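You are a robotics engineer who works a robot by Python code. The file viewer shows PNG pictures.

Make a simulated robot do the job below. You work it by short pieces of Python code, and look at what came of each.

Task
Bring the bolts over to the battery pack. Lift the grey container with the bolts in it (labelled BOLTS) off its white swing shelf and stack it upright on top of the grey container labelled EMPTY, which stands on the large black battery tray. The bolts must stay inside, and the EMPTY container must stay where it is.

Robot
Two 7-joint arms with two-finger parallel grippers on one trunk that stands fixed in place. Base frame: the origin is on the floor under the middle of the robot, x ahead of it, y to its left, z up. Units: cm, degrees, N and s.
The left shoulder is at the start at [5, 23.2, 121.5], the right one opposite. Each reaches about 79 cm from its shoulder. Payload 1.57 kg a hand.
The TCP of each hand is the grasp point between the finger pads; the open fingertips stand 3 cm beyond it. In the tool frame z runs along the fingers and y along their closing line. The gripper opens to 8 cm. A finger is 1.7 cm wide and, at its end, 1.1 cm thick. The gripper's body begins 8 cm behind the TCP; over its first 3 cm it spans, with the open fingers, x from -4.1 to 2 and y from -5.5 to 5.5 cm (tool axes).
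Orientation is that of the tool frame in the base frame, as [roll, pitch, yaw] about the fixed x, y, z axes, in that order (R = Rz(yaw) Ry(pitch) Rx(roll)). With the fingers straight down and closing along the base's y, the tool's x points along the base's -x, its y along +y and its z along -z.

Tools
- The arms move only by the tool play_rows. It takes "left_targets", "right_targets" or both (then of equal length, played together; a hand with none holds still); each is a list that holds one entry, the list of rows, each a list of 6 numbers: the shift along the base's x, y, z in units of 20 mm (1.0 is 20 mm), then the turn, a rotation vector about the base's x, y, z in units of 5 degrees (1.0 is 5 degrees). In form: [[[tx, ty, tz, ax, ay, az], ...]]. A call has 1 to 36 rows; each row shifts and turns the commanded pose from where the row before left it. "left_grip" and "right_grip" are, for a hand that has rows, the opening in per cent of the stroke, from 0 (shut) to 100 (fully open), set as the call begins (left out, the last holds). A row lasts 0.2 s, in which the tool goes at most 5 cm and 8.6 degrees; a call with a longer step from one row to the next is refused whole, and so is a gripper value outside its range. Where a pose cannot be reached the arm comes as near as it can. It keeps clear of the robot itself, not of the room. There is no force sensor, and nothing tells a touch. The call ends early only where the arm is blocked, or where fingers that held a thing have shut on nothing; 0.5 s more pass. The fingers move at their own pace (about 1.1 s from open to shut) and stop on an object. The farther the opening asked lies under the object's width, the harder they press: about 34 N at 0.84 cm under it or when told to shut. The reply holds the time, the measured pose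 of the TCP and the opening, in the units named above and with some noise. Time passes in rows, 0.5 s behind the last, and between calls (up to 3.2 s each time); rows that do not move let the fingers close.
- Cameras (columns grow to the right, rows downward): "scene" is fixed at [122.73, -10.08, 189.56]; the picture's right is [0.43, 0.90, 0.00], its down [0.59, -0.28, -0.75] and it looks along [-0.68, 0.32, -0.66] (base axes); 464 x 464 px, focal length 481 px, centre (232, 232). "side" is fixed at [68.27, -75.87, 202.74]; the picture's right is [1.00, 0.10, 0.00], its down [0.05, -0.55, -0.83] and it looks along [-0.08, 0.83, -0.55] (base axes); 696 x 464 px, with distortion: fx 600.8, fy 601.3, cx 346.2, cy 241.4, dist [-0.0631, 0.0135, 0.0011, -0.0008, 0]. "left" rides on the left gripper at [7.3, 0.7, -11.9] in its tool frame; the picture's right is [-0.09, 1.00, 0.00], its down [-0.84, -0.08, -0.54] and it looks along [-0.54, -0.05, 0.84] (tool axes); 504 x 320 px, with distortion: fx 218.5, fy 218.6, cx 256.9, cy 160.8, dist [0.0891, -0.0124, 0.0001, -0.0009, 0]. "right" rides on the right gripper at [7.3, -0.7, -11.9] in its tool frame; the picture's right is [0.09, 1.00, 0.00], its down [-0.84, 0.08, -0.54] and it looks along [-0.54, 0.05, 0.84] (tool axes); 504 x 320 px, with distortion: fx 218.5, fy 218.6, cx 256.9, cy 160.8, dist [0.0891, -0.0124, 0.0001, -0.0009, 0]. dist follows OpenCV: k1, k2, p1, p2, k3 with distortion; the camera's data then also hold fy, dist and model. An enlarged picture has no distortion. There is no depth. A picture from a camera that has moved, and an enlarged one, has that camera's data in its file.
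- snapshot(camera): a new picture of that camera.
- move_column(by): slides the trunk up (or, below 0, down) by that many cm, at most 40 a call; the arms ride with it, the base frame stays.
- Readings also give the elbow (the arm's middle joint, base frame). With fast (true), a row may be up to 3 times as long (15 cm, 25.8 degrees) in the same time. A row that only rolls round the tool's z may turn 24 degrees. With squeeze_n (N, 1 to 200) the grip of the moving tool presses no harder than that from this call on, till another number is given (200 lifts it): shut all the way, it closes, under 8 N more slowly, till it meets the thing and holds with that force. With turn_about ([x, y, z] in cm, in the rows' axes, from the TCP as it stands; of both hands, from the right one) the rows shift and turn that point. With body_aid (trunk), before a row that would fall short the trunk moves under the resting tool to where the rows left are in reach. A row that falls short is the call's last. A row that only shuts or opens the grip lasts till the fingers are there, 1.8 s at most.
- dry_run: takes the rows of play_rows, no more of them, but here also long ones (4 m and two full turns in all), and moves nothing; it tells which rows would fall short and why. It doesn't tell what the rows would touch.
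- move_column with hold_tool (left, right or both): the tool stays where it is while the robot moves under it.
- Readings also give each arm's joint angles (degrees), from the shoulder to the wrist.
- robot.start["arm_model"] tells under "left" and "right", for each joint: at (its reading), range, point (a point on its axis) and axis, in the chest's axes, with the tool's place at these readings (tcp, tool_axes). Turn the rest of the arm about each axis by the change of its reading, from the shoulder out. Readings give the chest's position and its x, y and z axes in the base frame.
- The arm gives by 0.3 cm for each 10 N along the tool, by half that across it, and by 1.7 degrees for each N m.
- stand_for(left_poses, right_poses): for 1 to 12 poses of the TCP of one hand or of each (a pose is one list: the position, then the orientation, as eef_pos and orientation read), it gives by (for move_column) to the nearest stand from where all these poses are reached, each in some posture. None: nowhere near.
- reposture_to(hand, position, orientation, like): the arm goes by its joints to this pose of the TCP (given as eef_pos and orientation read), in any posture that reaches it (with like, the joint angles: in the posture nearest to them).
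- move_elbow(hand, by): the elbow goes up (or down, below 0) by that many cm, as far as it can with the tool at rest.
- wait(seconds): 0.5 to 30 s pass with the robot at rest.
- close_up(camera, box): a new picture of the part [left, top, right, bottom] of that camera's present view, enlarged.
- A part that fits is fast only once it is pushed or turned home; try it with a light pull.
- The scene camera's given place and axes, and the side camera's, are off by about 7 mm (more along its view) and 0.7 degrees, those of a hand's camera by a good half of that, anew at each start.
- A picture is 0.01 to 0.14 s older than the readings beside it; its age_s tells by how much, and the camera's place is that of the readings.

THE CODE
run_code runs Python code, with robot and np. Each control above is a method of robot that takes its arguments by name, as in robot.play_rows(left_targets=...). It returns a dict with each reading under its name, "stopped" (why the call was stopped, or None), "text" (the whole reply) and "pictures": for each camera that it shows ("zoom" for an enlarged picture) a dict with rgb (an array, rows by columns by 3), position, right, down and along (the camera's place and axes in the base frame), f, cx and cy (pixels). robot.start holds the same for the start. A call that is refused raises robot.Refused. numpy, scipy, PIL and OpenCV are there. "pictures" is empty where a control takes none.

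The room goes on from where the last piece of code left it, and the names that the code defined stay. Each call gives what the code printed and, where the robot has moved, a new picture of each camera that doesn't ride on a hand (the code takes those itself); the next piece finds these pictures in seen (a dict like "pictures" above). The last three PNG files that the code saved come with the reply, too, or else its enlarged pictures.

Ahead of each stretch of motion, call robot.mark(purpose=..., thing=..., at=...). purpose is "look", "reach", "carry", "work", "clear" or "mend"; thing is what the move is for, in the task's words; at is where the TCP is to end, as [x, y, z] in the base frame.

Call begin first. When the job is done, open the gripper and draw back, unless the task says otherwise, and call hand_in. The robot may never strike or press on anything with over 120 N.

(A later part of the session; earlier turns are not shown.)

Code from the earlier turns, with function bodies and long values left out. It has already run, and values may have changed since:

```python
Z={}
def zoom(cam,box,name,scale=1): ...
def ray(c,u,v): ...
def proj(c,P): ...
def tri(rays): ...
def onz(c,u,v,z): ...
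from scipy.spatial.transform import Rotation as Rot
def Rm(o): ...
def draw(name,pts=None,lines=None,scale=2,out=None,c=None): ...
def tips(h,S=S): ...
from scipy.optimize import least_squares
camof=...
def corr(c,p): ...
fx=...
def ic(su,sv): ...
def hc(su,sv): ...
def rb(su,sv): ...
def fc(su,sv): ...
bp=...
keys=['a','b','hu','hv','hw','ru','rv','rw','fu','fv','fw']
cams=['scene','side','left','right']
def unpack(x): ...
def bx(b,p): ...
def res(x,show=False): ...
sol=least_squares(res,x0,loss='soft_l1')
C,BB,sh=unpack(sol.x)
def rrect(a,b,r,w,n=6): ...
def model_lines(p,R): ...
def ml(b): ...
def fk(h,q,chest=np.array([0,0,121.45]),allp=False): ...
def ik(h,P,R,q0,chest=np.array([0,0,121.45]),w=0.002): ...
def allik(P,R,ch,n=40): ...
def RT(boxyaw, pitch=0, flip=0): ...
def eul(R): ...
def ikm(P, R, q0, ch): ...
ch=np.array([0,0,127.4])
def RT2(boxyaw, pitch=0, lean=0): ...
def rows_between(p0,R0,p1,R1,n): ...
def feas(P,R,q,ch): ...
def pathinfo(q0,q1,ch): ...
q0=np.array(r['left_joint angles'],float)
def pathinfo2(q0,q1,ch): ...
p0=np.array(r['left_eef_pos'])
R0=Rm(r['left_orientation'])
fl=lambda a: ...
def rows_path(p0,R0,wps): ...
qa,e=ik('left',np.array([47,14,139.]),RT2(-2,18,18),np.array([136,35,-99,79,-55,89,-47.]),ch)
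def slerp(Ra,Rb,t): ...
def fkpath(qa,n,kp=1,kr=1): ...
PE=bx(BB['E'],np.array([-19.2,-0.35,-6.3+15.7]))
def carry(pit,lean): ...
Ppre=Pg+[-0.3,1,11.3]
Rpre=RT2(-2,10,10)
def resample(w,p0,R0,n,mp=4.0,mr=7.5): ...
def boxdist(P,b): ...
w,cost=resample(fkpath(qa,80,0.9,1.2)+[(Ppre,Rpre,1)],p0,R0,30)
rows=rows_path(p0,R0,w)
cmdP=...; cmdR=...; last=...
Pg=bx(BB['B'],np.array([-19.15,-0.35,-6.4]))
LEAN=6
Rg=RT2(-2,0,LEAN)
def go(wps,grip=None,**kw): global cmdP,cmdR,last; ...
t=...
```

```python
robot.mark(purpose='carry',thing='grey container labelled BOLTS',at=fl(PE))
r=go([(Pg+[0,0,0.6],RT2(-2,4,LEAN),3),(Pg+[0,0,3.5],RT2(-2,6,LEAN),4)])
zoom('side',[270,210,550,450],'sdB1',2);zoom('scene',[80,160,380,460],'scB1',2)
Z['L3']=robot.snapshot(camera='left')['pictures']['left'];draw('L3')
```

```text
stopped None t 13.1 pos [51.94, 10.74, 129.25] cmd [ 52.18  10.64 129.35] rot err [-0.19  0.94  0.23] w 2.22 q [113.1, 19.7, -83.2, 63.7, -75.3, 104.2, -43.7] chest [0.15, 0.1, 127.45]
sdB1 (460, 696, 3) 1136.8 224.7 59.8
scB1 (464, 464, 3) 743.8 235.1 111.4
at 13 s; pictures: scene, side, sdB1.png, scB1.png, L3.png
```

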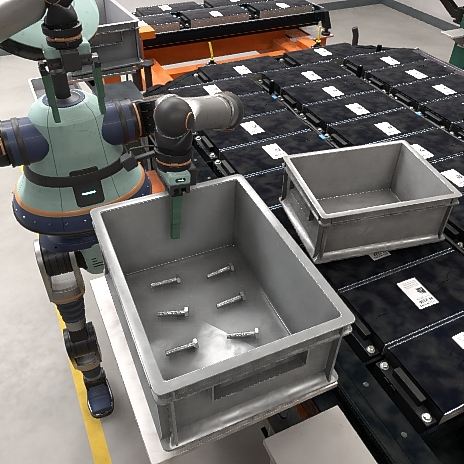

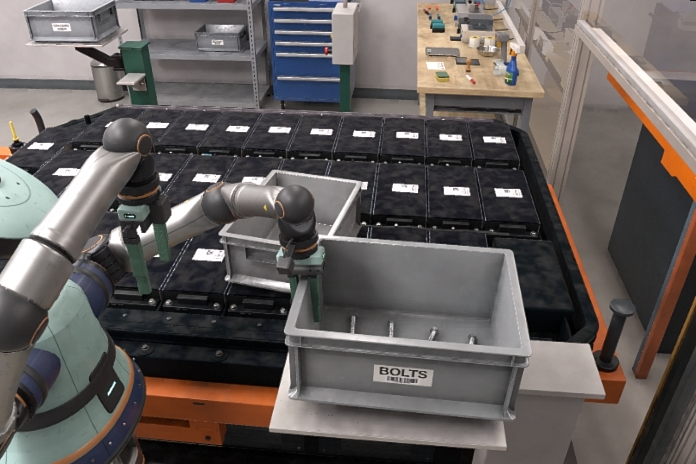

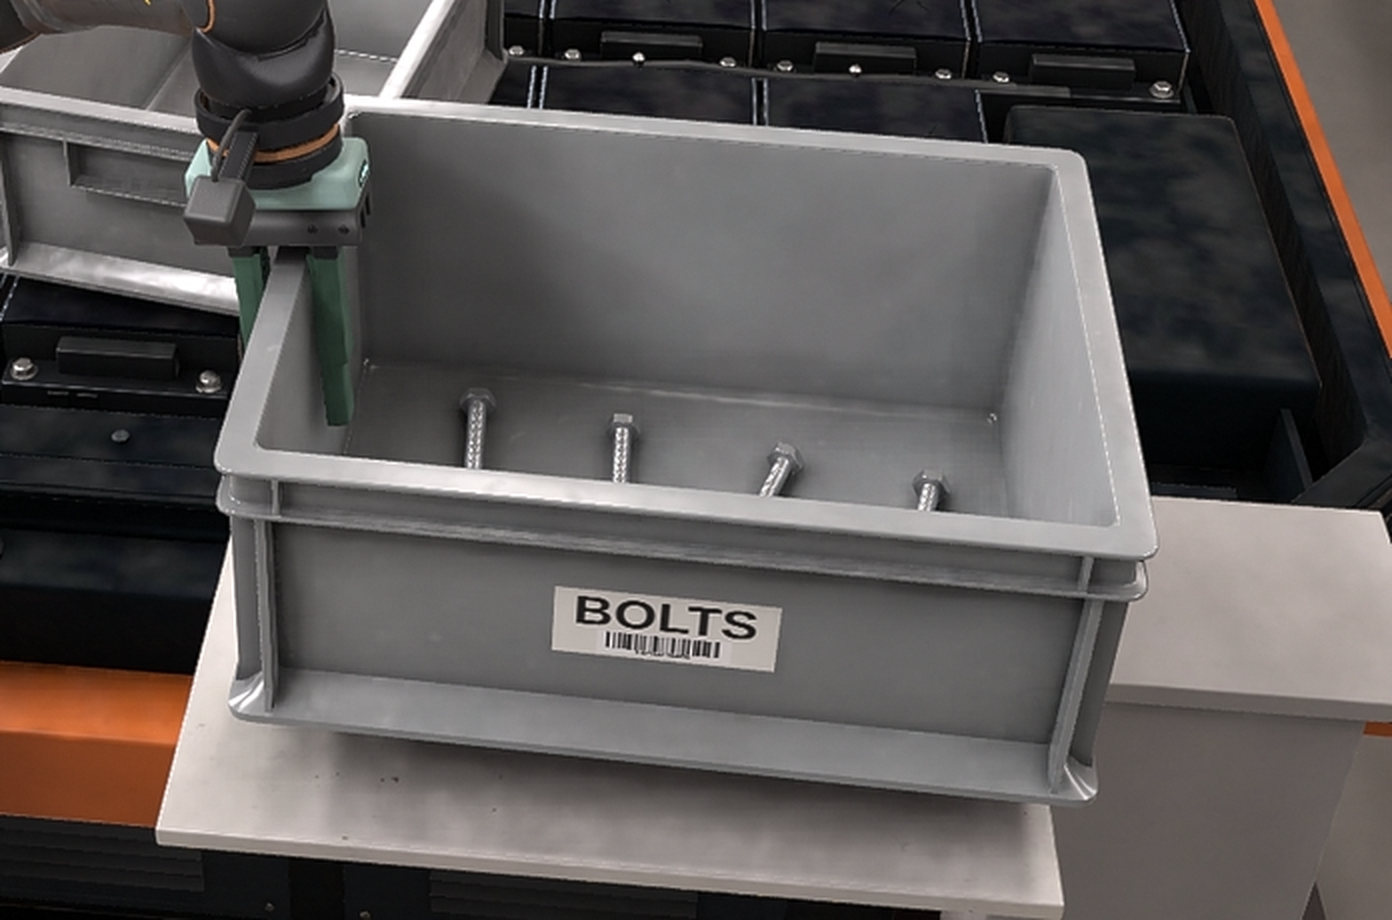

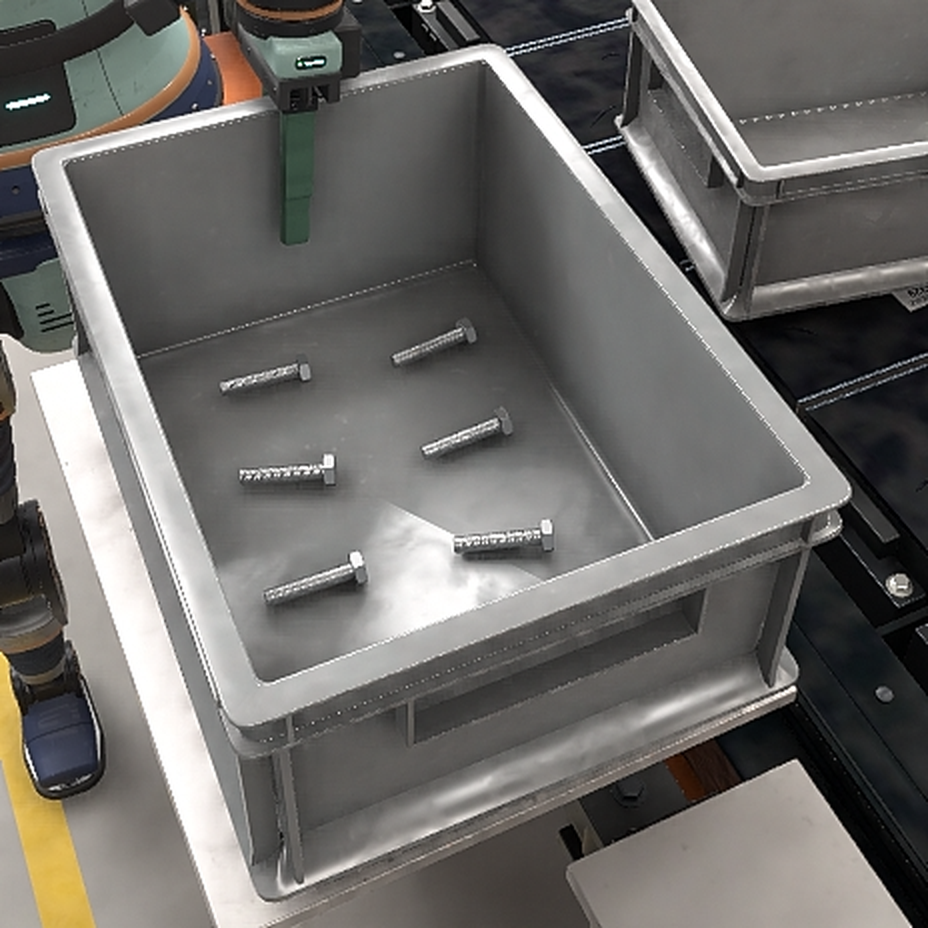

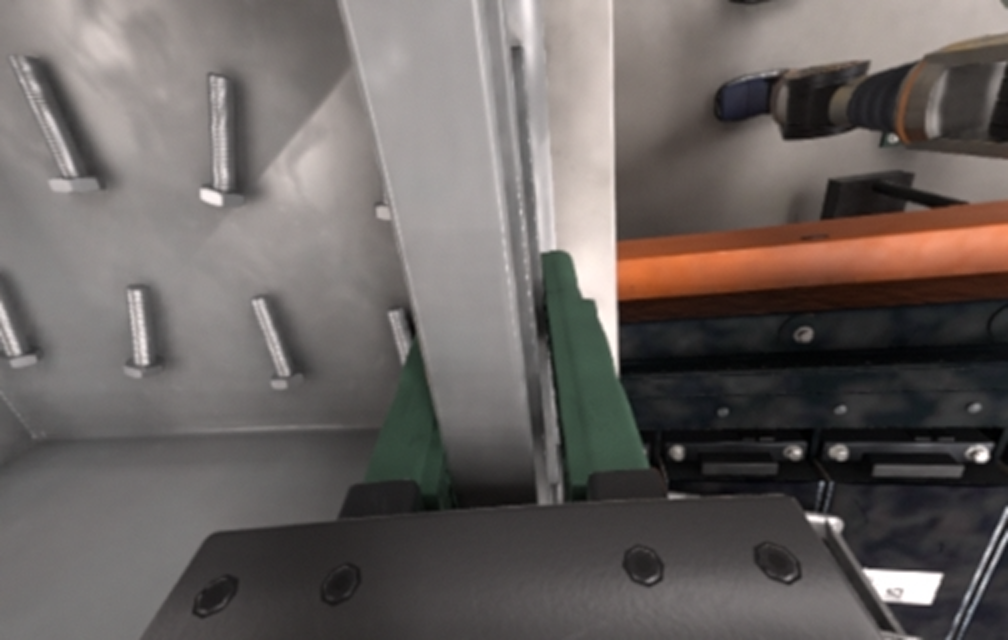

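```python
def fit6(obs,x0,show=True):
    def f(x):
        R=Rm(x[3:]);o=[]
        for n,uv,fn in obs:
            c=corr(Z[n],C['scene' if n.startswith('sc') else 'side']);P=x[:3]+R@fn(sh)
            o+=list((proj(c,P)[0]-(np.array(uv)+.5)/2)*((P-c['position'])@c['along'])/c['f'])
        return np.array(o)
    s=least_squares(f,x0)
    if show: print(s.x,'rms',np.sqrt((s.fun**2).mean()).round(3))
    return s.x
obs=[('scB1',(63,161),ic(-1,-1)),('scB1',(486,59),ic(-1,1)),('scB1',(812,483),ic(1,1)),('scB1',(263,682),ic(1,-1)),('scB1',(475,262),fc(-1,1)),
('scB1',(409,746),hc(1,-1)),('scB1',(698,633),hc(1,1)),('scB1',(300,882),rb(1,-1)),('scB1',(772,687),rb(1,1)),
('sdB1',(255,447),ic(-1,-1)),('sdB1',(348,111),ic(-1,1)),('sdB1',(1054,166),ic(1,1)),('sdB1',(1118,527),ic(1,-1)),('sdB1',(368,362),fc(-1,1)),('sdB1',(993,417),fc(1,1))]
x1=fit6(obs,np.r_[BB['B'][:3],0,0,-2])
Rt=Rm(last['left_orientation']);Pt=np.array(last['left_eef_pos'])
print('tcp in box',Rm(x1[3:]).T@(Pt-x1[:3]))
s=robot.snapshot(camera='side');print(s['text'],s.keys())
```

```text
[ 70.66  10.74 135.34  -0.09   0.59  -1.19] rms 0.068
tcp in box [-18.65  -0.38  -6.28]
taken dict_keys(['stopped', 'text', 'taken', 'pictures'])
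at 13 s; pictures: none, as the robot has not moved
```

```python
Rb=Rm(x1[3:]);Pb=x1[:3]
relP=Rb.T@(cmdP-Pb);relR=Rb.T@cmdR      # commanded tool pose in the box frame
def toolfor(P,R): return P+R@relP,R@relR
RE=Rm([0,0,BB['E'][3]]);STACK=15.7
Ph,Rh=toolfor(BB['E'][:3]+[0,0,STACK+3.2],RE);print(Ph,eul(Rh))
n=30;ss=[(1-np.cos(np.pi*i/n))/2 for i in range(1,n+1)]
wc=[]
for s_ in ss:
    P=cmdP+(Ph-cmdP)*s_;P[2]=cmdP[2]+(Ph[2]-cmdP[2])*s_**4+0.8*np.sin(np.pi*s_)
    wc.append((P,slerp(cmdR,Rh,s_),1))
q=np.array(last['left_joint angles'])
for i,(P,R,_) in enumerate(wc):
    q,e=ik('left',P,R,q,ch,w=.01);pts=fk('left',q,ch,True)[2]
    Rbx=R@relR.T;Pbx=P-Rbx@relP;b=np.r_[Pbx,eul(Rbx)[2]]
    if i%3==2: print(b,q.round(0),round(e,2),pts[3].round(0),boxdist(np.r_[np.linspace(pts[1],pts[3],10),np.linspace(pts[3],pts[5],20)],b).min().round(1))
print(robot.dry_run(left_targets=[rows_path(cmdP,cmdR,wc+[(Ph-[0,0,3.4],Rh,3)])])['text'])
for z in (95,100,105,110,115):
    print(z,onz(corr(Z['scB1'],C['scene']),797/2,760/2,z),onz(corr(Z['sdB1'],C['side']),1378/2,512/2,z))
```

```text
[ 35.72  53.69 127.61] [np.float64(-173.37815277888762), np.float64(-5.857163346491569), np.float64(-11.524249302939198)]
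[ 70.24  12.43 135.4    0.8 ] [113.  21. -83.  65. -76. 104. -42.] 0.0 [ 31.  32. 139.] 12.9
[ 68.9   17.34 135.59   6.56] [114.  27. -84.  72. -75. 105. -36.] 0.0 [ 30.  35. 139.] 12.4
[ 66.44  24.92 135.85  15.54] [116.  36. -84.  79. -75. 106. -29.] 0.0 [ 27.  39. 138.] 11.2
[ 62.74  34.27 136.08  26.85] [117.  46. -84.  86. -75. 109. -21.] 0.0 [ 24.  43. 138.] 9.5
[ 57.9   44.23 136.12  39.39] [120.  56. -85.  90. -77. 112. -15.] 0.0 [ 21.  47. 136.] 7.7
[ 52.4   53.62 135.85  51.93] [122.  65. -87.  92. -80. 115. -11.] 0.0 [ 17.  49. 135.] 6.3
[ 46.98  61.48 135.28  63.25] [133.  72. -99.  91. -82. 115.  -9.] 0.01 [ 13.  51. 134.] 6.2
[ 42.46  67.26 134.58  72.22] [ 144.   77. -111.   89.  -85.  115.   -9.] 0.01 [ 11.  51. 134.] 6.2
[ 39.48  70.74 134.01  77.99] [ 151.   79. -119.   86.  -87.  115.   -9.] 0.0 [  9.  52. 133.] 6.2
[ 38.45  71.9  133.79  79.98] [ 154.   80. -122.   86.  -88.  115.   -9.] 0.0 [  9.  52. 133.] 6.2
every row is in reach
95 [84.43 33.83 95.  ] [118.96  43.63  95.  ]
100 [ 86.46  31.51 100.  ] [116.58  38.07 100.  ]
105 [ 88.48  29.18 105.  ] [114.19  32.51 105.  ]
110 [ 90.51  26.85 110.  ] [111.81  26.96 110.  ]
115 [ 92.54  24.53 115.  ] [109.42  21.4  115.  ]
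at 13 s; pictures: scene, side
```

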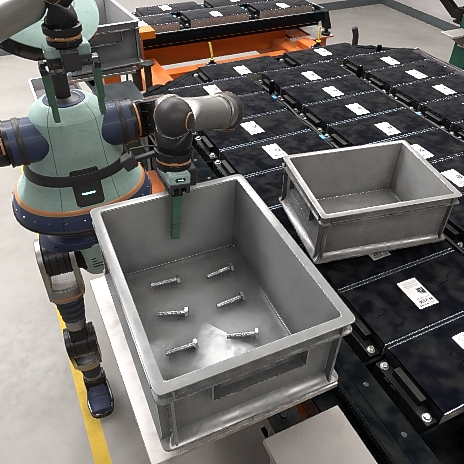

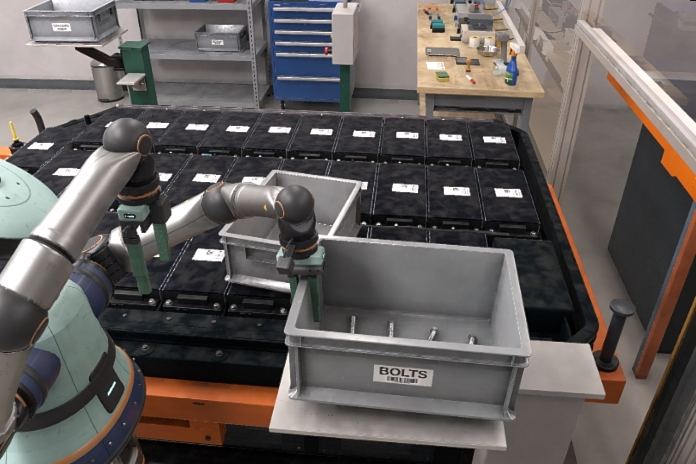

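```python
Ph,Rh=toolfor(BB['E'][:3]+[0,0,STACK+4.5],RE@Rm([0,-0.5,0]))
wc=[]
for s_ in ss:
    P=cmdP+(Ph-cmdP)*s_;P[2]+=1.0*np.sin(np.pi*s_)
    wc.append((P,slerp(cmdR,Rh,s_),1))
t=robot.dry_run(left_targets=[rows_path(cmdP,cmdR,wc+[(Ph-[0,0,4.6],Rh,3)])])['text'];print(t)
if t.startswith('every'):
    robot.mark(purpose='carry',thing='grey container labelled BOLTS',at=fl(Ph-[0,0,4.5]))
    r=go(wc);print(r['left_elbow'])
    zoom('side',[170,85,410,305],'sdH',2);zoom('scene',[234,50,464,280],'scH',2)
    Z['L4']=robot.snapshot(camera='left')['pictures']['left'];draw('L4')
```

```text
every row is in reach
stopped None t 19.6 pos [35.72, 53.57, 128.66] cmd [ 35.73  53.75 128.75] rot err [-0.27 -0.21 -0.05] w 2.83 q [157.1, 78.5, -124.5, 85.1, -87.4, 115.4, -9.1] chest [0.21, 0.11, 127.53]
[9.06, 51.36, 134.08]
sdH (460, 696, 3) 1246.0 465.8 327.3
scH (464, 464, 3) 970.1 -4.0 367.2
at 20 s; pictures: scene, side, sdH.png, scH.png, L4.png
```

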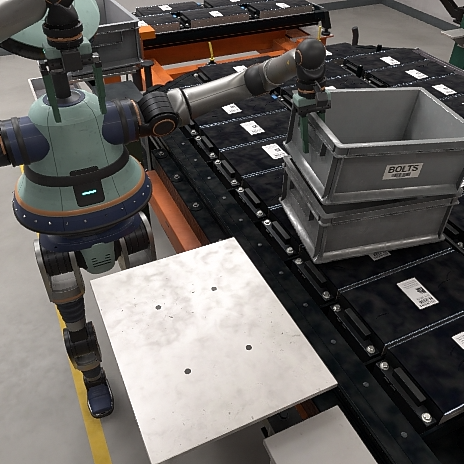

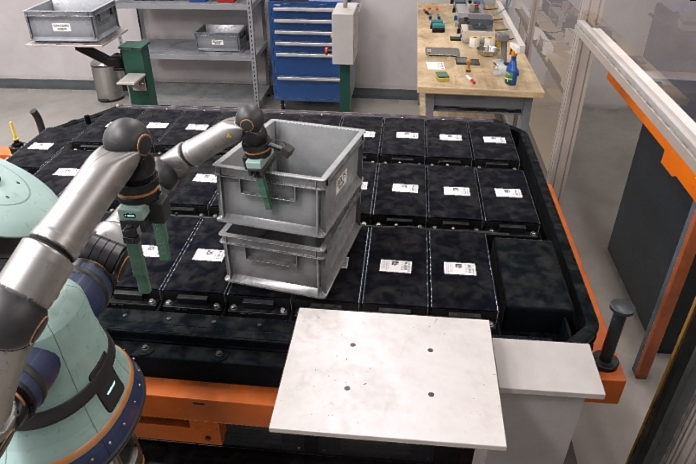

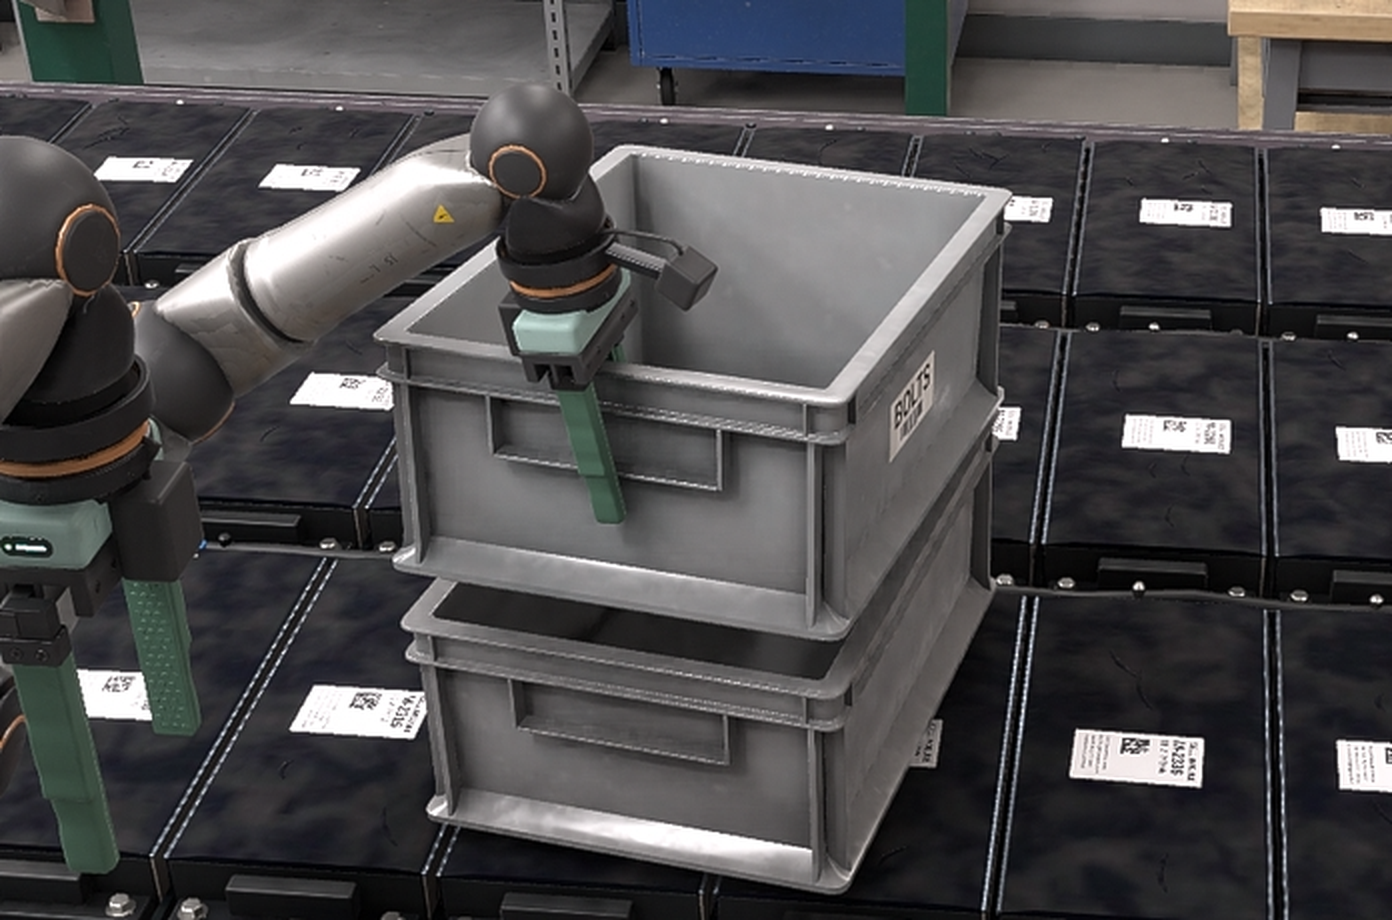

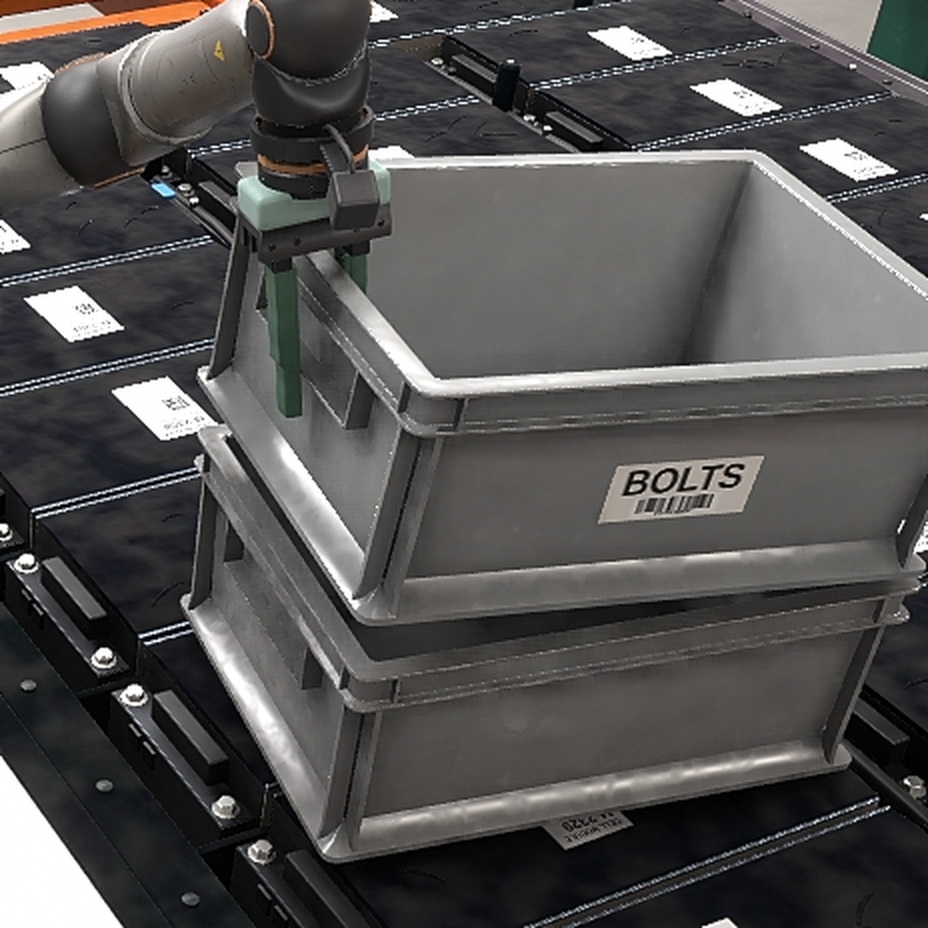

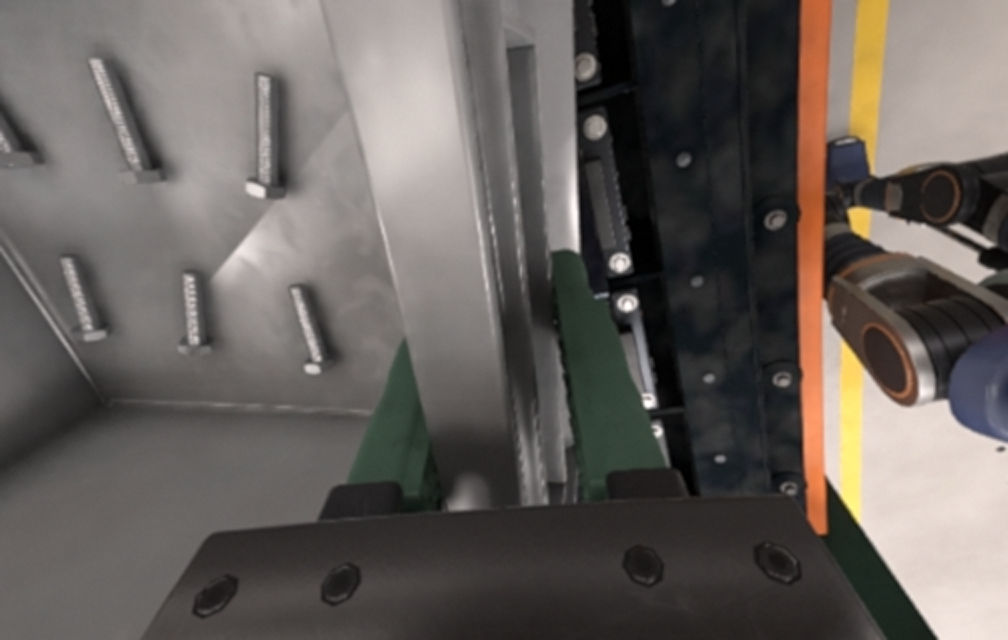

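```python
obs=[('scH',(440,379),ic(-1,-1)),('scH',(752,161),ic(1,1)),('scH',(345,429),hc(-1,-1)),('scH',(357,595),rb(-1,-1)),('scH',(208,379),rb(-1,1)),
('sdH',(405,331),ic(-1,1)),('sdH',(829,388),ic(-1,-1)),('sdH',(985,195),ic(1,-1)),('sdH',(630,153),ic(1,1)),('sdH',(490,455),hc(-1,1)),('sdH',(721,490),hc(-1,-1)),('sdH',(418,564),rb(-1,1)),('sdH',(812,626),rb(-1,-1))]
x2=fit6(obs,np.r_[38,72,134,0,0,80])
obsE=[('scH',(301,689),hc(-1,-1)),('scH',(321,835),rb(-1,-1)),('scH',(189,610),rb(-1,1)),('scH',(375,661),ic(-1,-1)),
('sdH',(430,615),ic(-1,1)),('sdH',(826,680),ic(-1,-1)),('sdH',(512,727),hc(-1,1)),('sdH',(728,765),hc(-1,-1)),('sdH',(449,814),rb(-1,1)),('sdH',(814,879),rb(-1,-1))]
xE=fit6(obsE,np.r_[38,72,115,0,0,80])
print('tcp in box',Rm(x2[3:]).T@(np.array(last['left_eef_pos'])-x2[:3]))
for su,sv in ((-1,1),(-1,-1),(1,-1),(1,1)):
    print(su,sv,RE.T@(x2[:3]+Rm(x2[3:])@[su*20,sv*15,-15.7]-BB['E'][:3]))
zoom('scene',[387,155,464,232],'scF',2)
zoom('side',[285,165,401,270],'sdF',2)
zoom('scene',[274,105,464,295],'scE2');draw('scE2',lines=ml(BB['E'])+model_lines(x2[:3],Rm(x2[3:])),c=corr(Z['scE2'],C['scene']))
```

```text
[ 38.89  72.59 133.37   0.14   4.73  80.11] rms 0.073
[ 38.26  72.11 114.82   0.08  -0.06  80.22] rms 0.08
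tcp in box [-18.83  -0.16  -6.29]
-1 1 [-20.51  14.68   4.52]
-1 -1 [-20.44 -15.32   4.45]
1 -1 [ 19.42 -15.23   1.15]
1 1 [19.36 14.77  1.22]
scF (464, 464, 3) 2897.8 -934.0 464.0
sdF (460, 696, 3) 2628.6 361.9 334.6
scE2 (464, 464, 3) 1174.4 -102.6 310.1
at 20 s; pictures: scF.png, sdF.png, scE2.png
```

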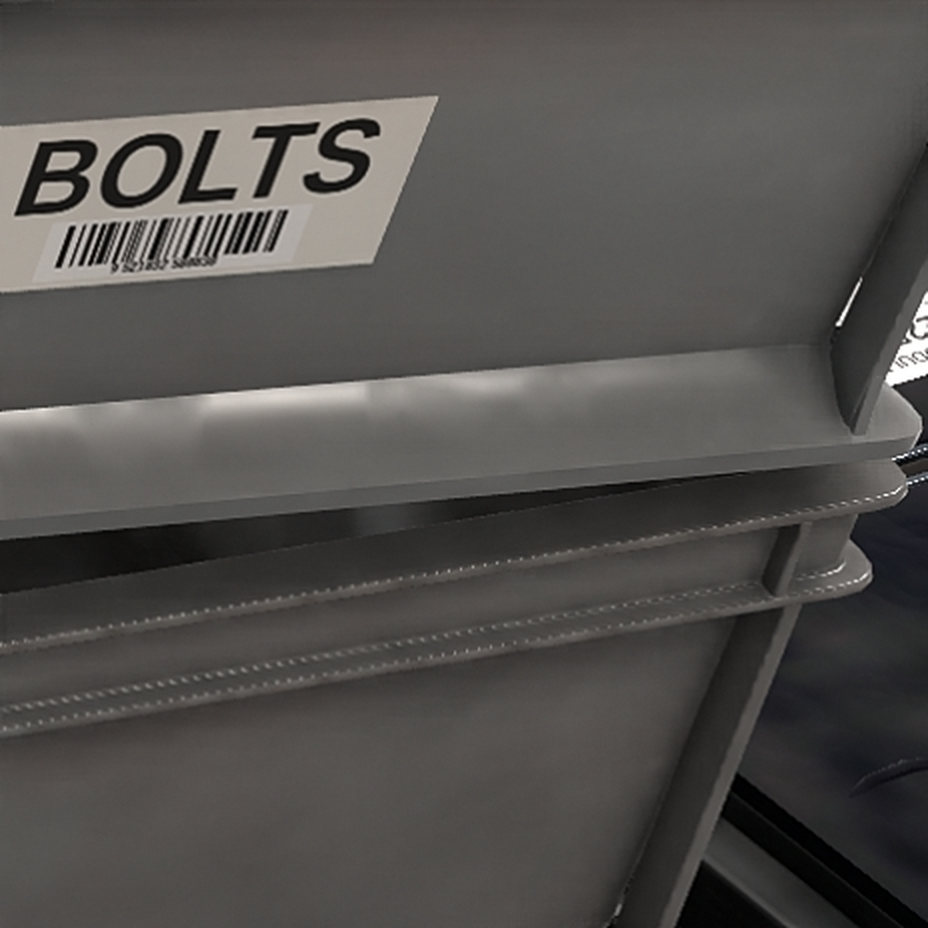

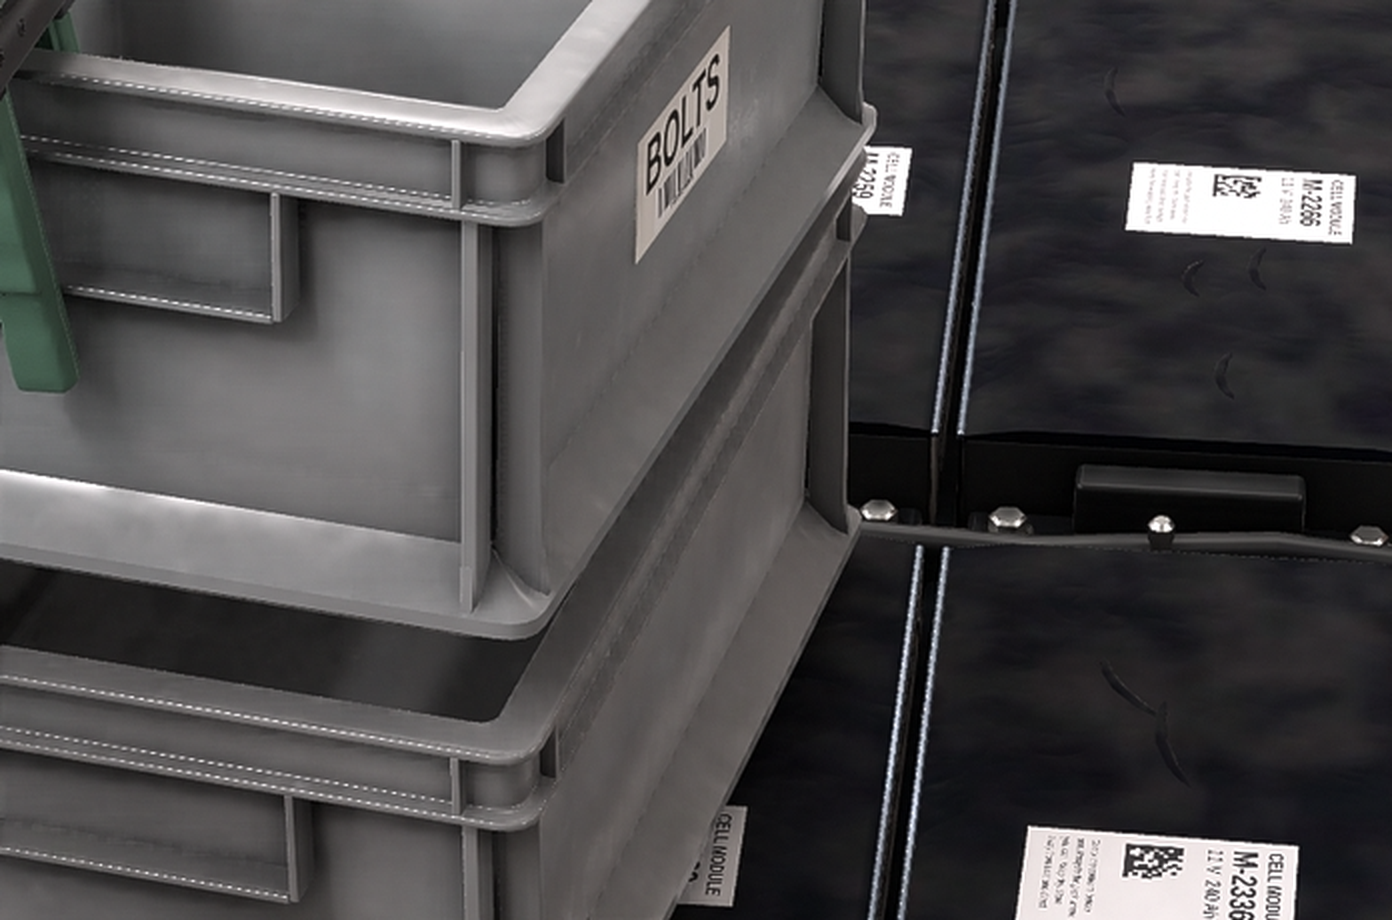

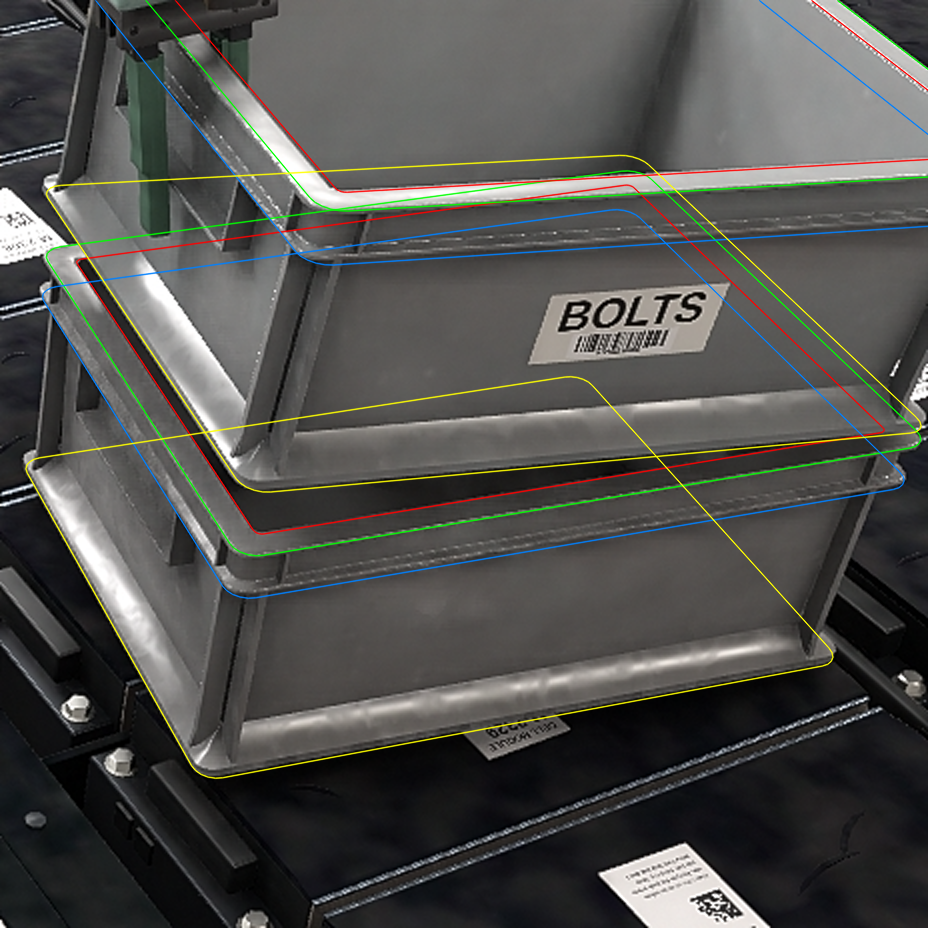

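```python
def lrb(su,sv): return lambda s:np.array([su*s['lu'],sv*s['lv'],-s['rw']])
obs2=obs+[('sdF',(507,109),ic(-1,-1)),('sdF',(281,324),hc(-1,-1)),('sdF',(467,610),rb(-1,-1)),('scF',(859,433),lrb(1,-1)),('scH',(388,613),lrb(-1,-1))]
obsE2=obsE+[('sdF',(496,723),ic(-1,-1)),('sdF',(299,903),hc(-1,-1)),('scH',(352,851),lrb(-1,-1)),('scH',(830,762),lrb(1,-1))]
obs1=[('scB1',(63,161),ic(-1,-1)),('scB1',(486,59),ic(-1,1)),('scB1',(812,483),ic(1,1)),('scB1',(263,682),ic(1,-1)),('scB1',(475,262),fc(-1,1)),
('scB1',(409,746),hc(1,-1)),('scB1',(698,633),hc(1,1)),('scB1',(300,882),rb(1,-1)),('scB1',(772,687),rb(1,1)),
('sdB1',(255,447),ic(-1,-1)),('sdB1',(348,111),ic(-1,1)),('sdB1',(1054,166),ic(1,1)),('sdB1',(1118,527),ic(1,-1)),('sdB1',(368,362),fc(-1,1)),('sdB1',(993,417),fc(1,1)),('sdB1',(269,711),lrb(-1,-1)),('sdB1',(1053,790),lrb(1,-1))]
keys2=keys+['lu','lv']
def res2(x,show=False):
    Cc={c:x[6*i:6*i+6] for i,c in enumerate(cams)};B={'B':x[24:28],'E':x[28:32]};s=dict(zip(keys2,x[32:45]));a1=x[45:51];a2=x[51:57]
    items=list(fx)+[(n,uv,bx(B[b],f(s))) for n,uv,b,f in bp]+[(n,uv,bx(B['E'],f(s))) for n,uv,f in obsE2]
    items+=[(n,uv,a1[:3]+Rm(a1[3:])@f(s)) for n,uv,f in obs1]+[(n,uv,a2[:3]+Rm(a2[3:])@f(s)) for n,uv,f in obs2]
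    cc={};r=[]
    for n,uv,P in items:
        if n not in cc: cc[n]=corr(Z[n],Cc[camof.get(n,'scene' if n.startswith('sc') else 'side')])
        c=cc[n];e=(proj(c,P)[0]-(np.array(uv)+.5)/2)*((P-c['position'])@c['along'])/c['f']
        if show and np.abs(e).max()>.13: print(n,uv,e)
        r+=list(e/(0.3 if n=='L0' else 0.07))
    for c in cams:
        k=1 if c in('scene','side') else .55
        r+=list(Cc[c][:3]/(np.array([.5,.5,.9])*k))+list(Cc[c][3:]/(.5*k))
    return np.array(r)
sol2=least_squares(res2,np.r_[sol.x,18,14.9,x1,x2],loss='soft_l1');res2(sol2.x,True)
X=sol2.x;C={c:X[6*i:6*i+6] for i,c in enumerate(cams)};E2=X[28:32];sh=dict(zip(keys2,X[32:45]));x2=X[51:57]
print(C,E2,x2,{k:round(float(v),2) for k,v in sh.items()})
RE=Rm([0,0,E2[3]])
for su,sv in ((-1,1),(-1,-1),(1,-1),(1,1)):
    print(su,sv,RE.T@(x2[:3]+Rm(x2[3:])@[su*20,sv*15,-15.7]-E2[:3]))
zoom('side',[210,195,340,281],'sdN');draw('sdN',lines=ml(E2)[:2]+model_lines(x2[:3],Rm(x2[3:]))[3:],c=corr(Z['sdN'],C['side']))
zoom('scene',[275,135,365,225],'scN');draw('scN',lines=ml(E2)[:2]+model_lines(x2[:3],Rm(x2[3:]))[3:],c=corr(Z['scN'],C['scene']))
draw('scF',lines=ml(E2)[:2]+model_lines(x2[:3],Rm(x2[3:]))[3:],c=corr(Z['scF'],C['scene']))
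```

```text
scLt (287, 783) [ 0.14 -0.02]
scE (252, 531) [0.22 0.07]
sdE (275, 443) [-0.15 -0.04]
scE (568, 408) [-0.26  0.02]
L0 (826, 156) [ 0.16 -0.19]
L0 (761, 298) [-0.21  0.08]
scH (321, 835) [-0.13  0.16]
sdH (826, 680) [-0.17 -0.03]
sdH (814, 879) [0.12 0.13]
scB1 (263, 682) [-0.15  0.06]
sdB1 (348, 111) [0.16 0.03]
scH (357, 595) [-0.11  0.22]
sdH (829, 388) [-0.17  0.05]
sdF (507, 109) [-0.15 -0.  ]
scH (388, 613) [ 0.34 -0.  ]
{'scene': array([-0.24,  0.22,  0.43,  0.51,  0.19, -0.91]), 'side': array([-0.48,  0.36,  0.98,  0.13, -0.11, -0.2 ]), 'left': array([-0.02, -0.08, -0.21,  0.08, -0.  , -0.01]), 'right': array([-0.1 ,  0.17,  0.58, -0.02, -0.14,  0.16])} [ 38.44  71.82 115.03  79.92] [ 38.92  72.39 133.51   0.22   4.72  80.  ] {'a': 18.33, 'b': 13.33, 'hu': 19.88, 'hv': 7.41, 'hw': 6.64, 'ru': 19.75, 'rv': 12.94, 'rw': 14.97, 'fu': 17.47, 'fv': 12.48, 'fw': 16.35, 'lu': 17.97, 'lv': 14.63}
-1 1 [-20.6   14.66   4.54]
-1 -1 [-20.56 -15.34   4.42]
1 -1 [ 19.3  -15.29   1.13]
1 1 [19.27 14.71  1.25]
sdN (460, 696, 3) 3203.9 728.9 248.2
scN (464, 464, 3) 2479.2 -221.7 500.1
at 20 s; pictures: sdN.png, scN.png, scF.png
```

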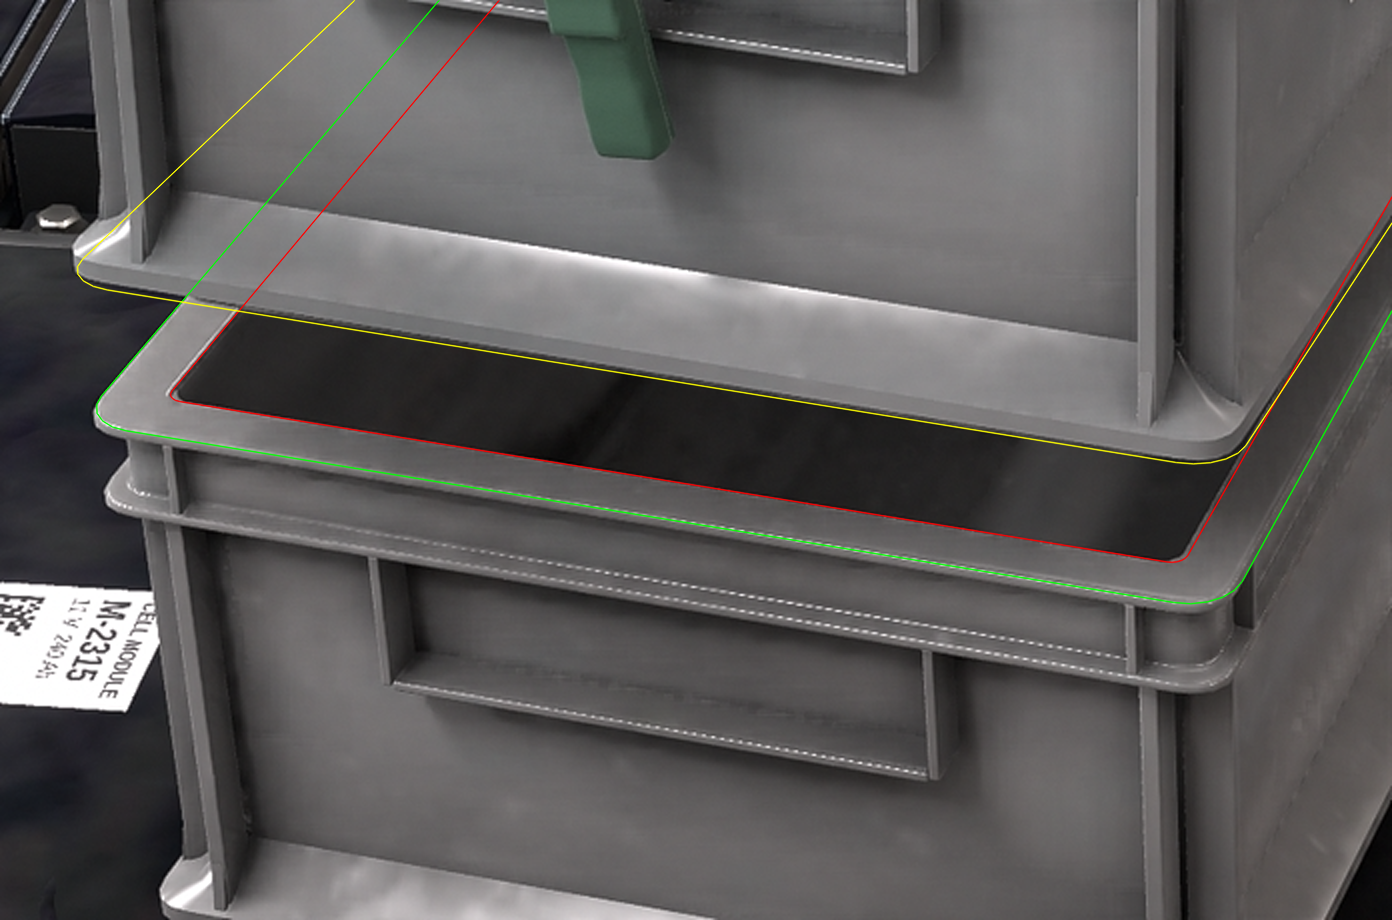

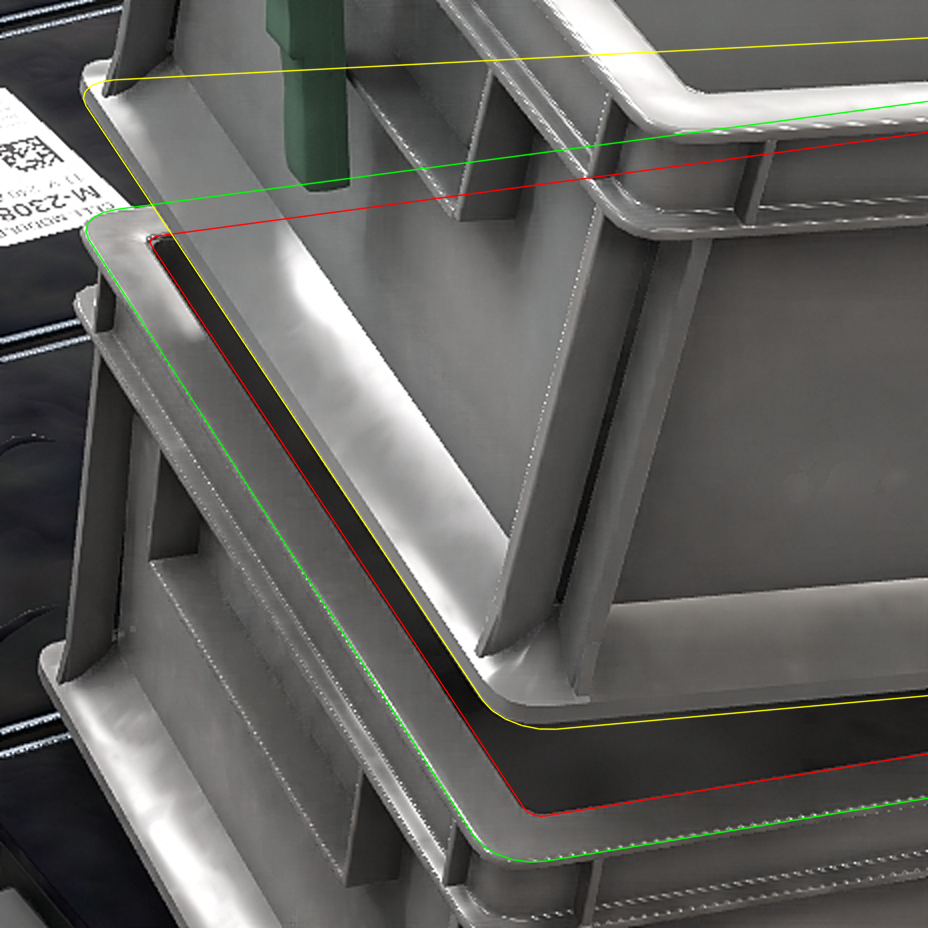

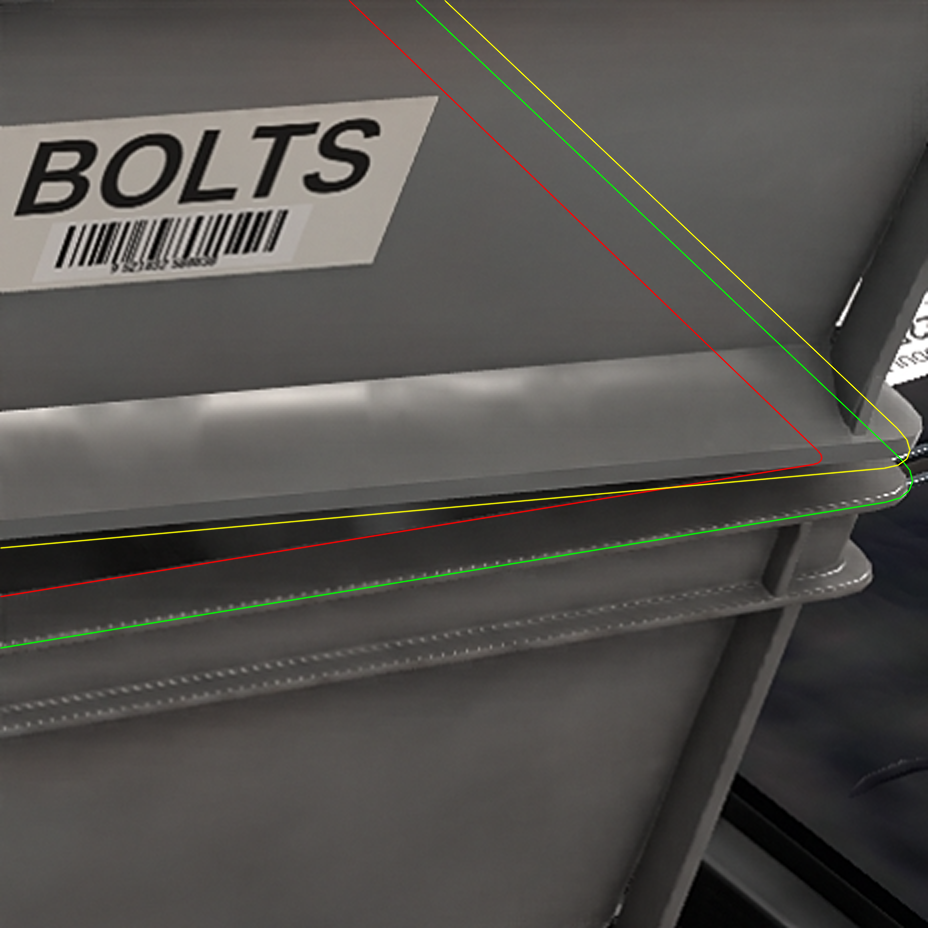

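```python
FL=15.45
Rb=Rm(x2[3:]);relP=Rb.T@(cmdP-x2[:3]);relR=Rb.T@cmdR
def boxpose(pitch,hfar,du=0,dv=0):
    R=RE@Rm([0,pitch,0]);far=E2[:3]+RE@[20+du,dv,hfar]
    return far-R@[20,0,-FL],R
w=[(*toolfor(*boxpose(3.9,1.7,-0.25)),3),(*toolfor(*boxpose(2.5,0.15,-0.08)),5)]
for P,R,_ in w: print(P,np.array(eul(R)))
t=robot.dry_run(left_targets=[rows_path(cmdP,cmdR,w+[(*toolfor(*boxpose(0,0)),3)])])['text'];print(t)
def model_lines(p,R):
    L=[(rrect(18.35,13.35,.4,0),(255,0,0)),(rrect(20,15,1.3,0),(0,255,0)),(rrect(20,15,1.3,-2.6),(0,128,255)),(rrect(20,15,1.3,-FL),(255,255,0))]
    return [(p+l@R.T,c) for l,c in L]
if t.startswith('every'):
    robot.mark(purpose='carry',thing='grey container labelled BOLTS',at=fl(toolfor(*boxpose(0,0))[0]))
    r=go(w)
    ex=boxpose(2.5,0.15,-0.08)
    zoom('side',[205,170,375,283],'sdN2');draw('sdN2',lines=model_lines(*ex)[3:],c=corr(Z['sdN2'],C['side']))
    zoom('scene',[274,85,464,275],'scN2');draw('scN2',lines=model_lines(*ex)[3:],c=corr(Z['scN2'],C['scene']))
    zoom('scene',[387,155,464,232],'scF2',2)
```

```text
[ 35.41  54.08 128.48] [-172.05   -6.04  -11.73]
[ 35.39  53.98 126.  ] [-170.64   -6.    -11.88]
every row is in reach
stopped None t 21.5 pos [35.27, 53.87, 126.05] cmd [ 35.39  53.98 126.  ] rot err [ 0.34 -0.48  0.02] w 2.96 q [156.5, 83.5, -124.6, 91.9, -92.2, 114.0, -7.6] chest [0.18, 0.09, 127.53]
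sdN2 (460, 696, 3) 2437.8 577.1 290.7
scN2 (464, 464, 3) 1174.4 -102.6 359.0
scF2 (464, 464, 3) 2897.8 -934.0 464.0
at 22 s; pictures: scene, side, sdN2.png, scN2.png, scF2.png
```

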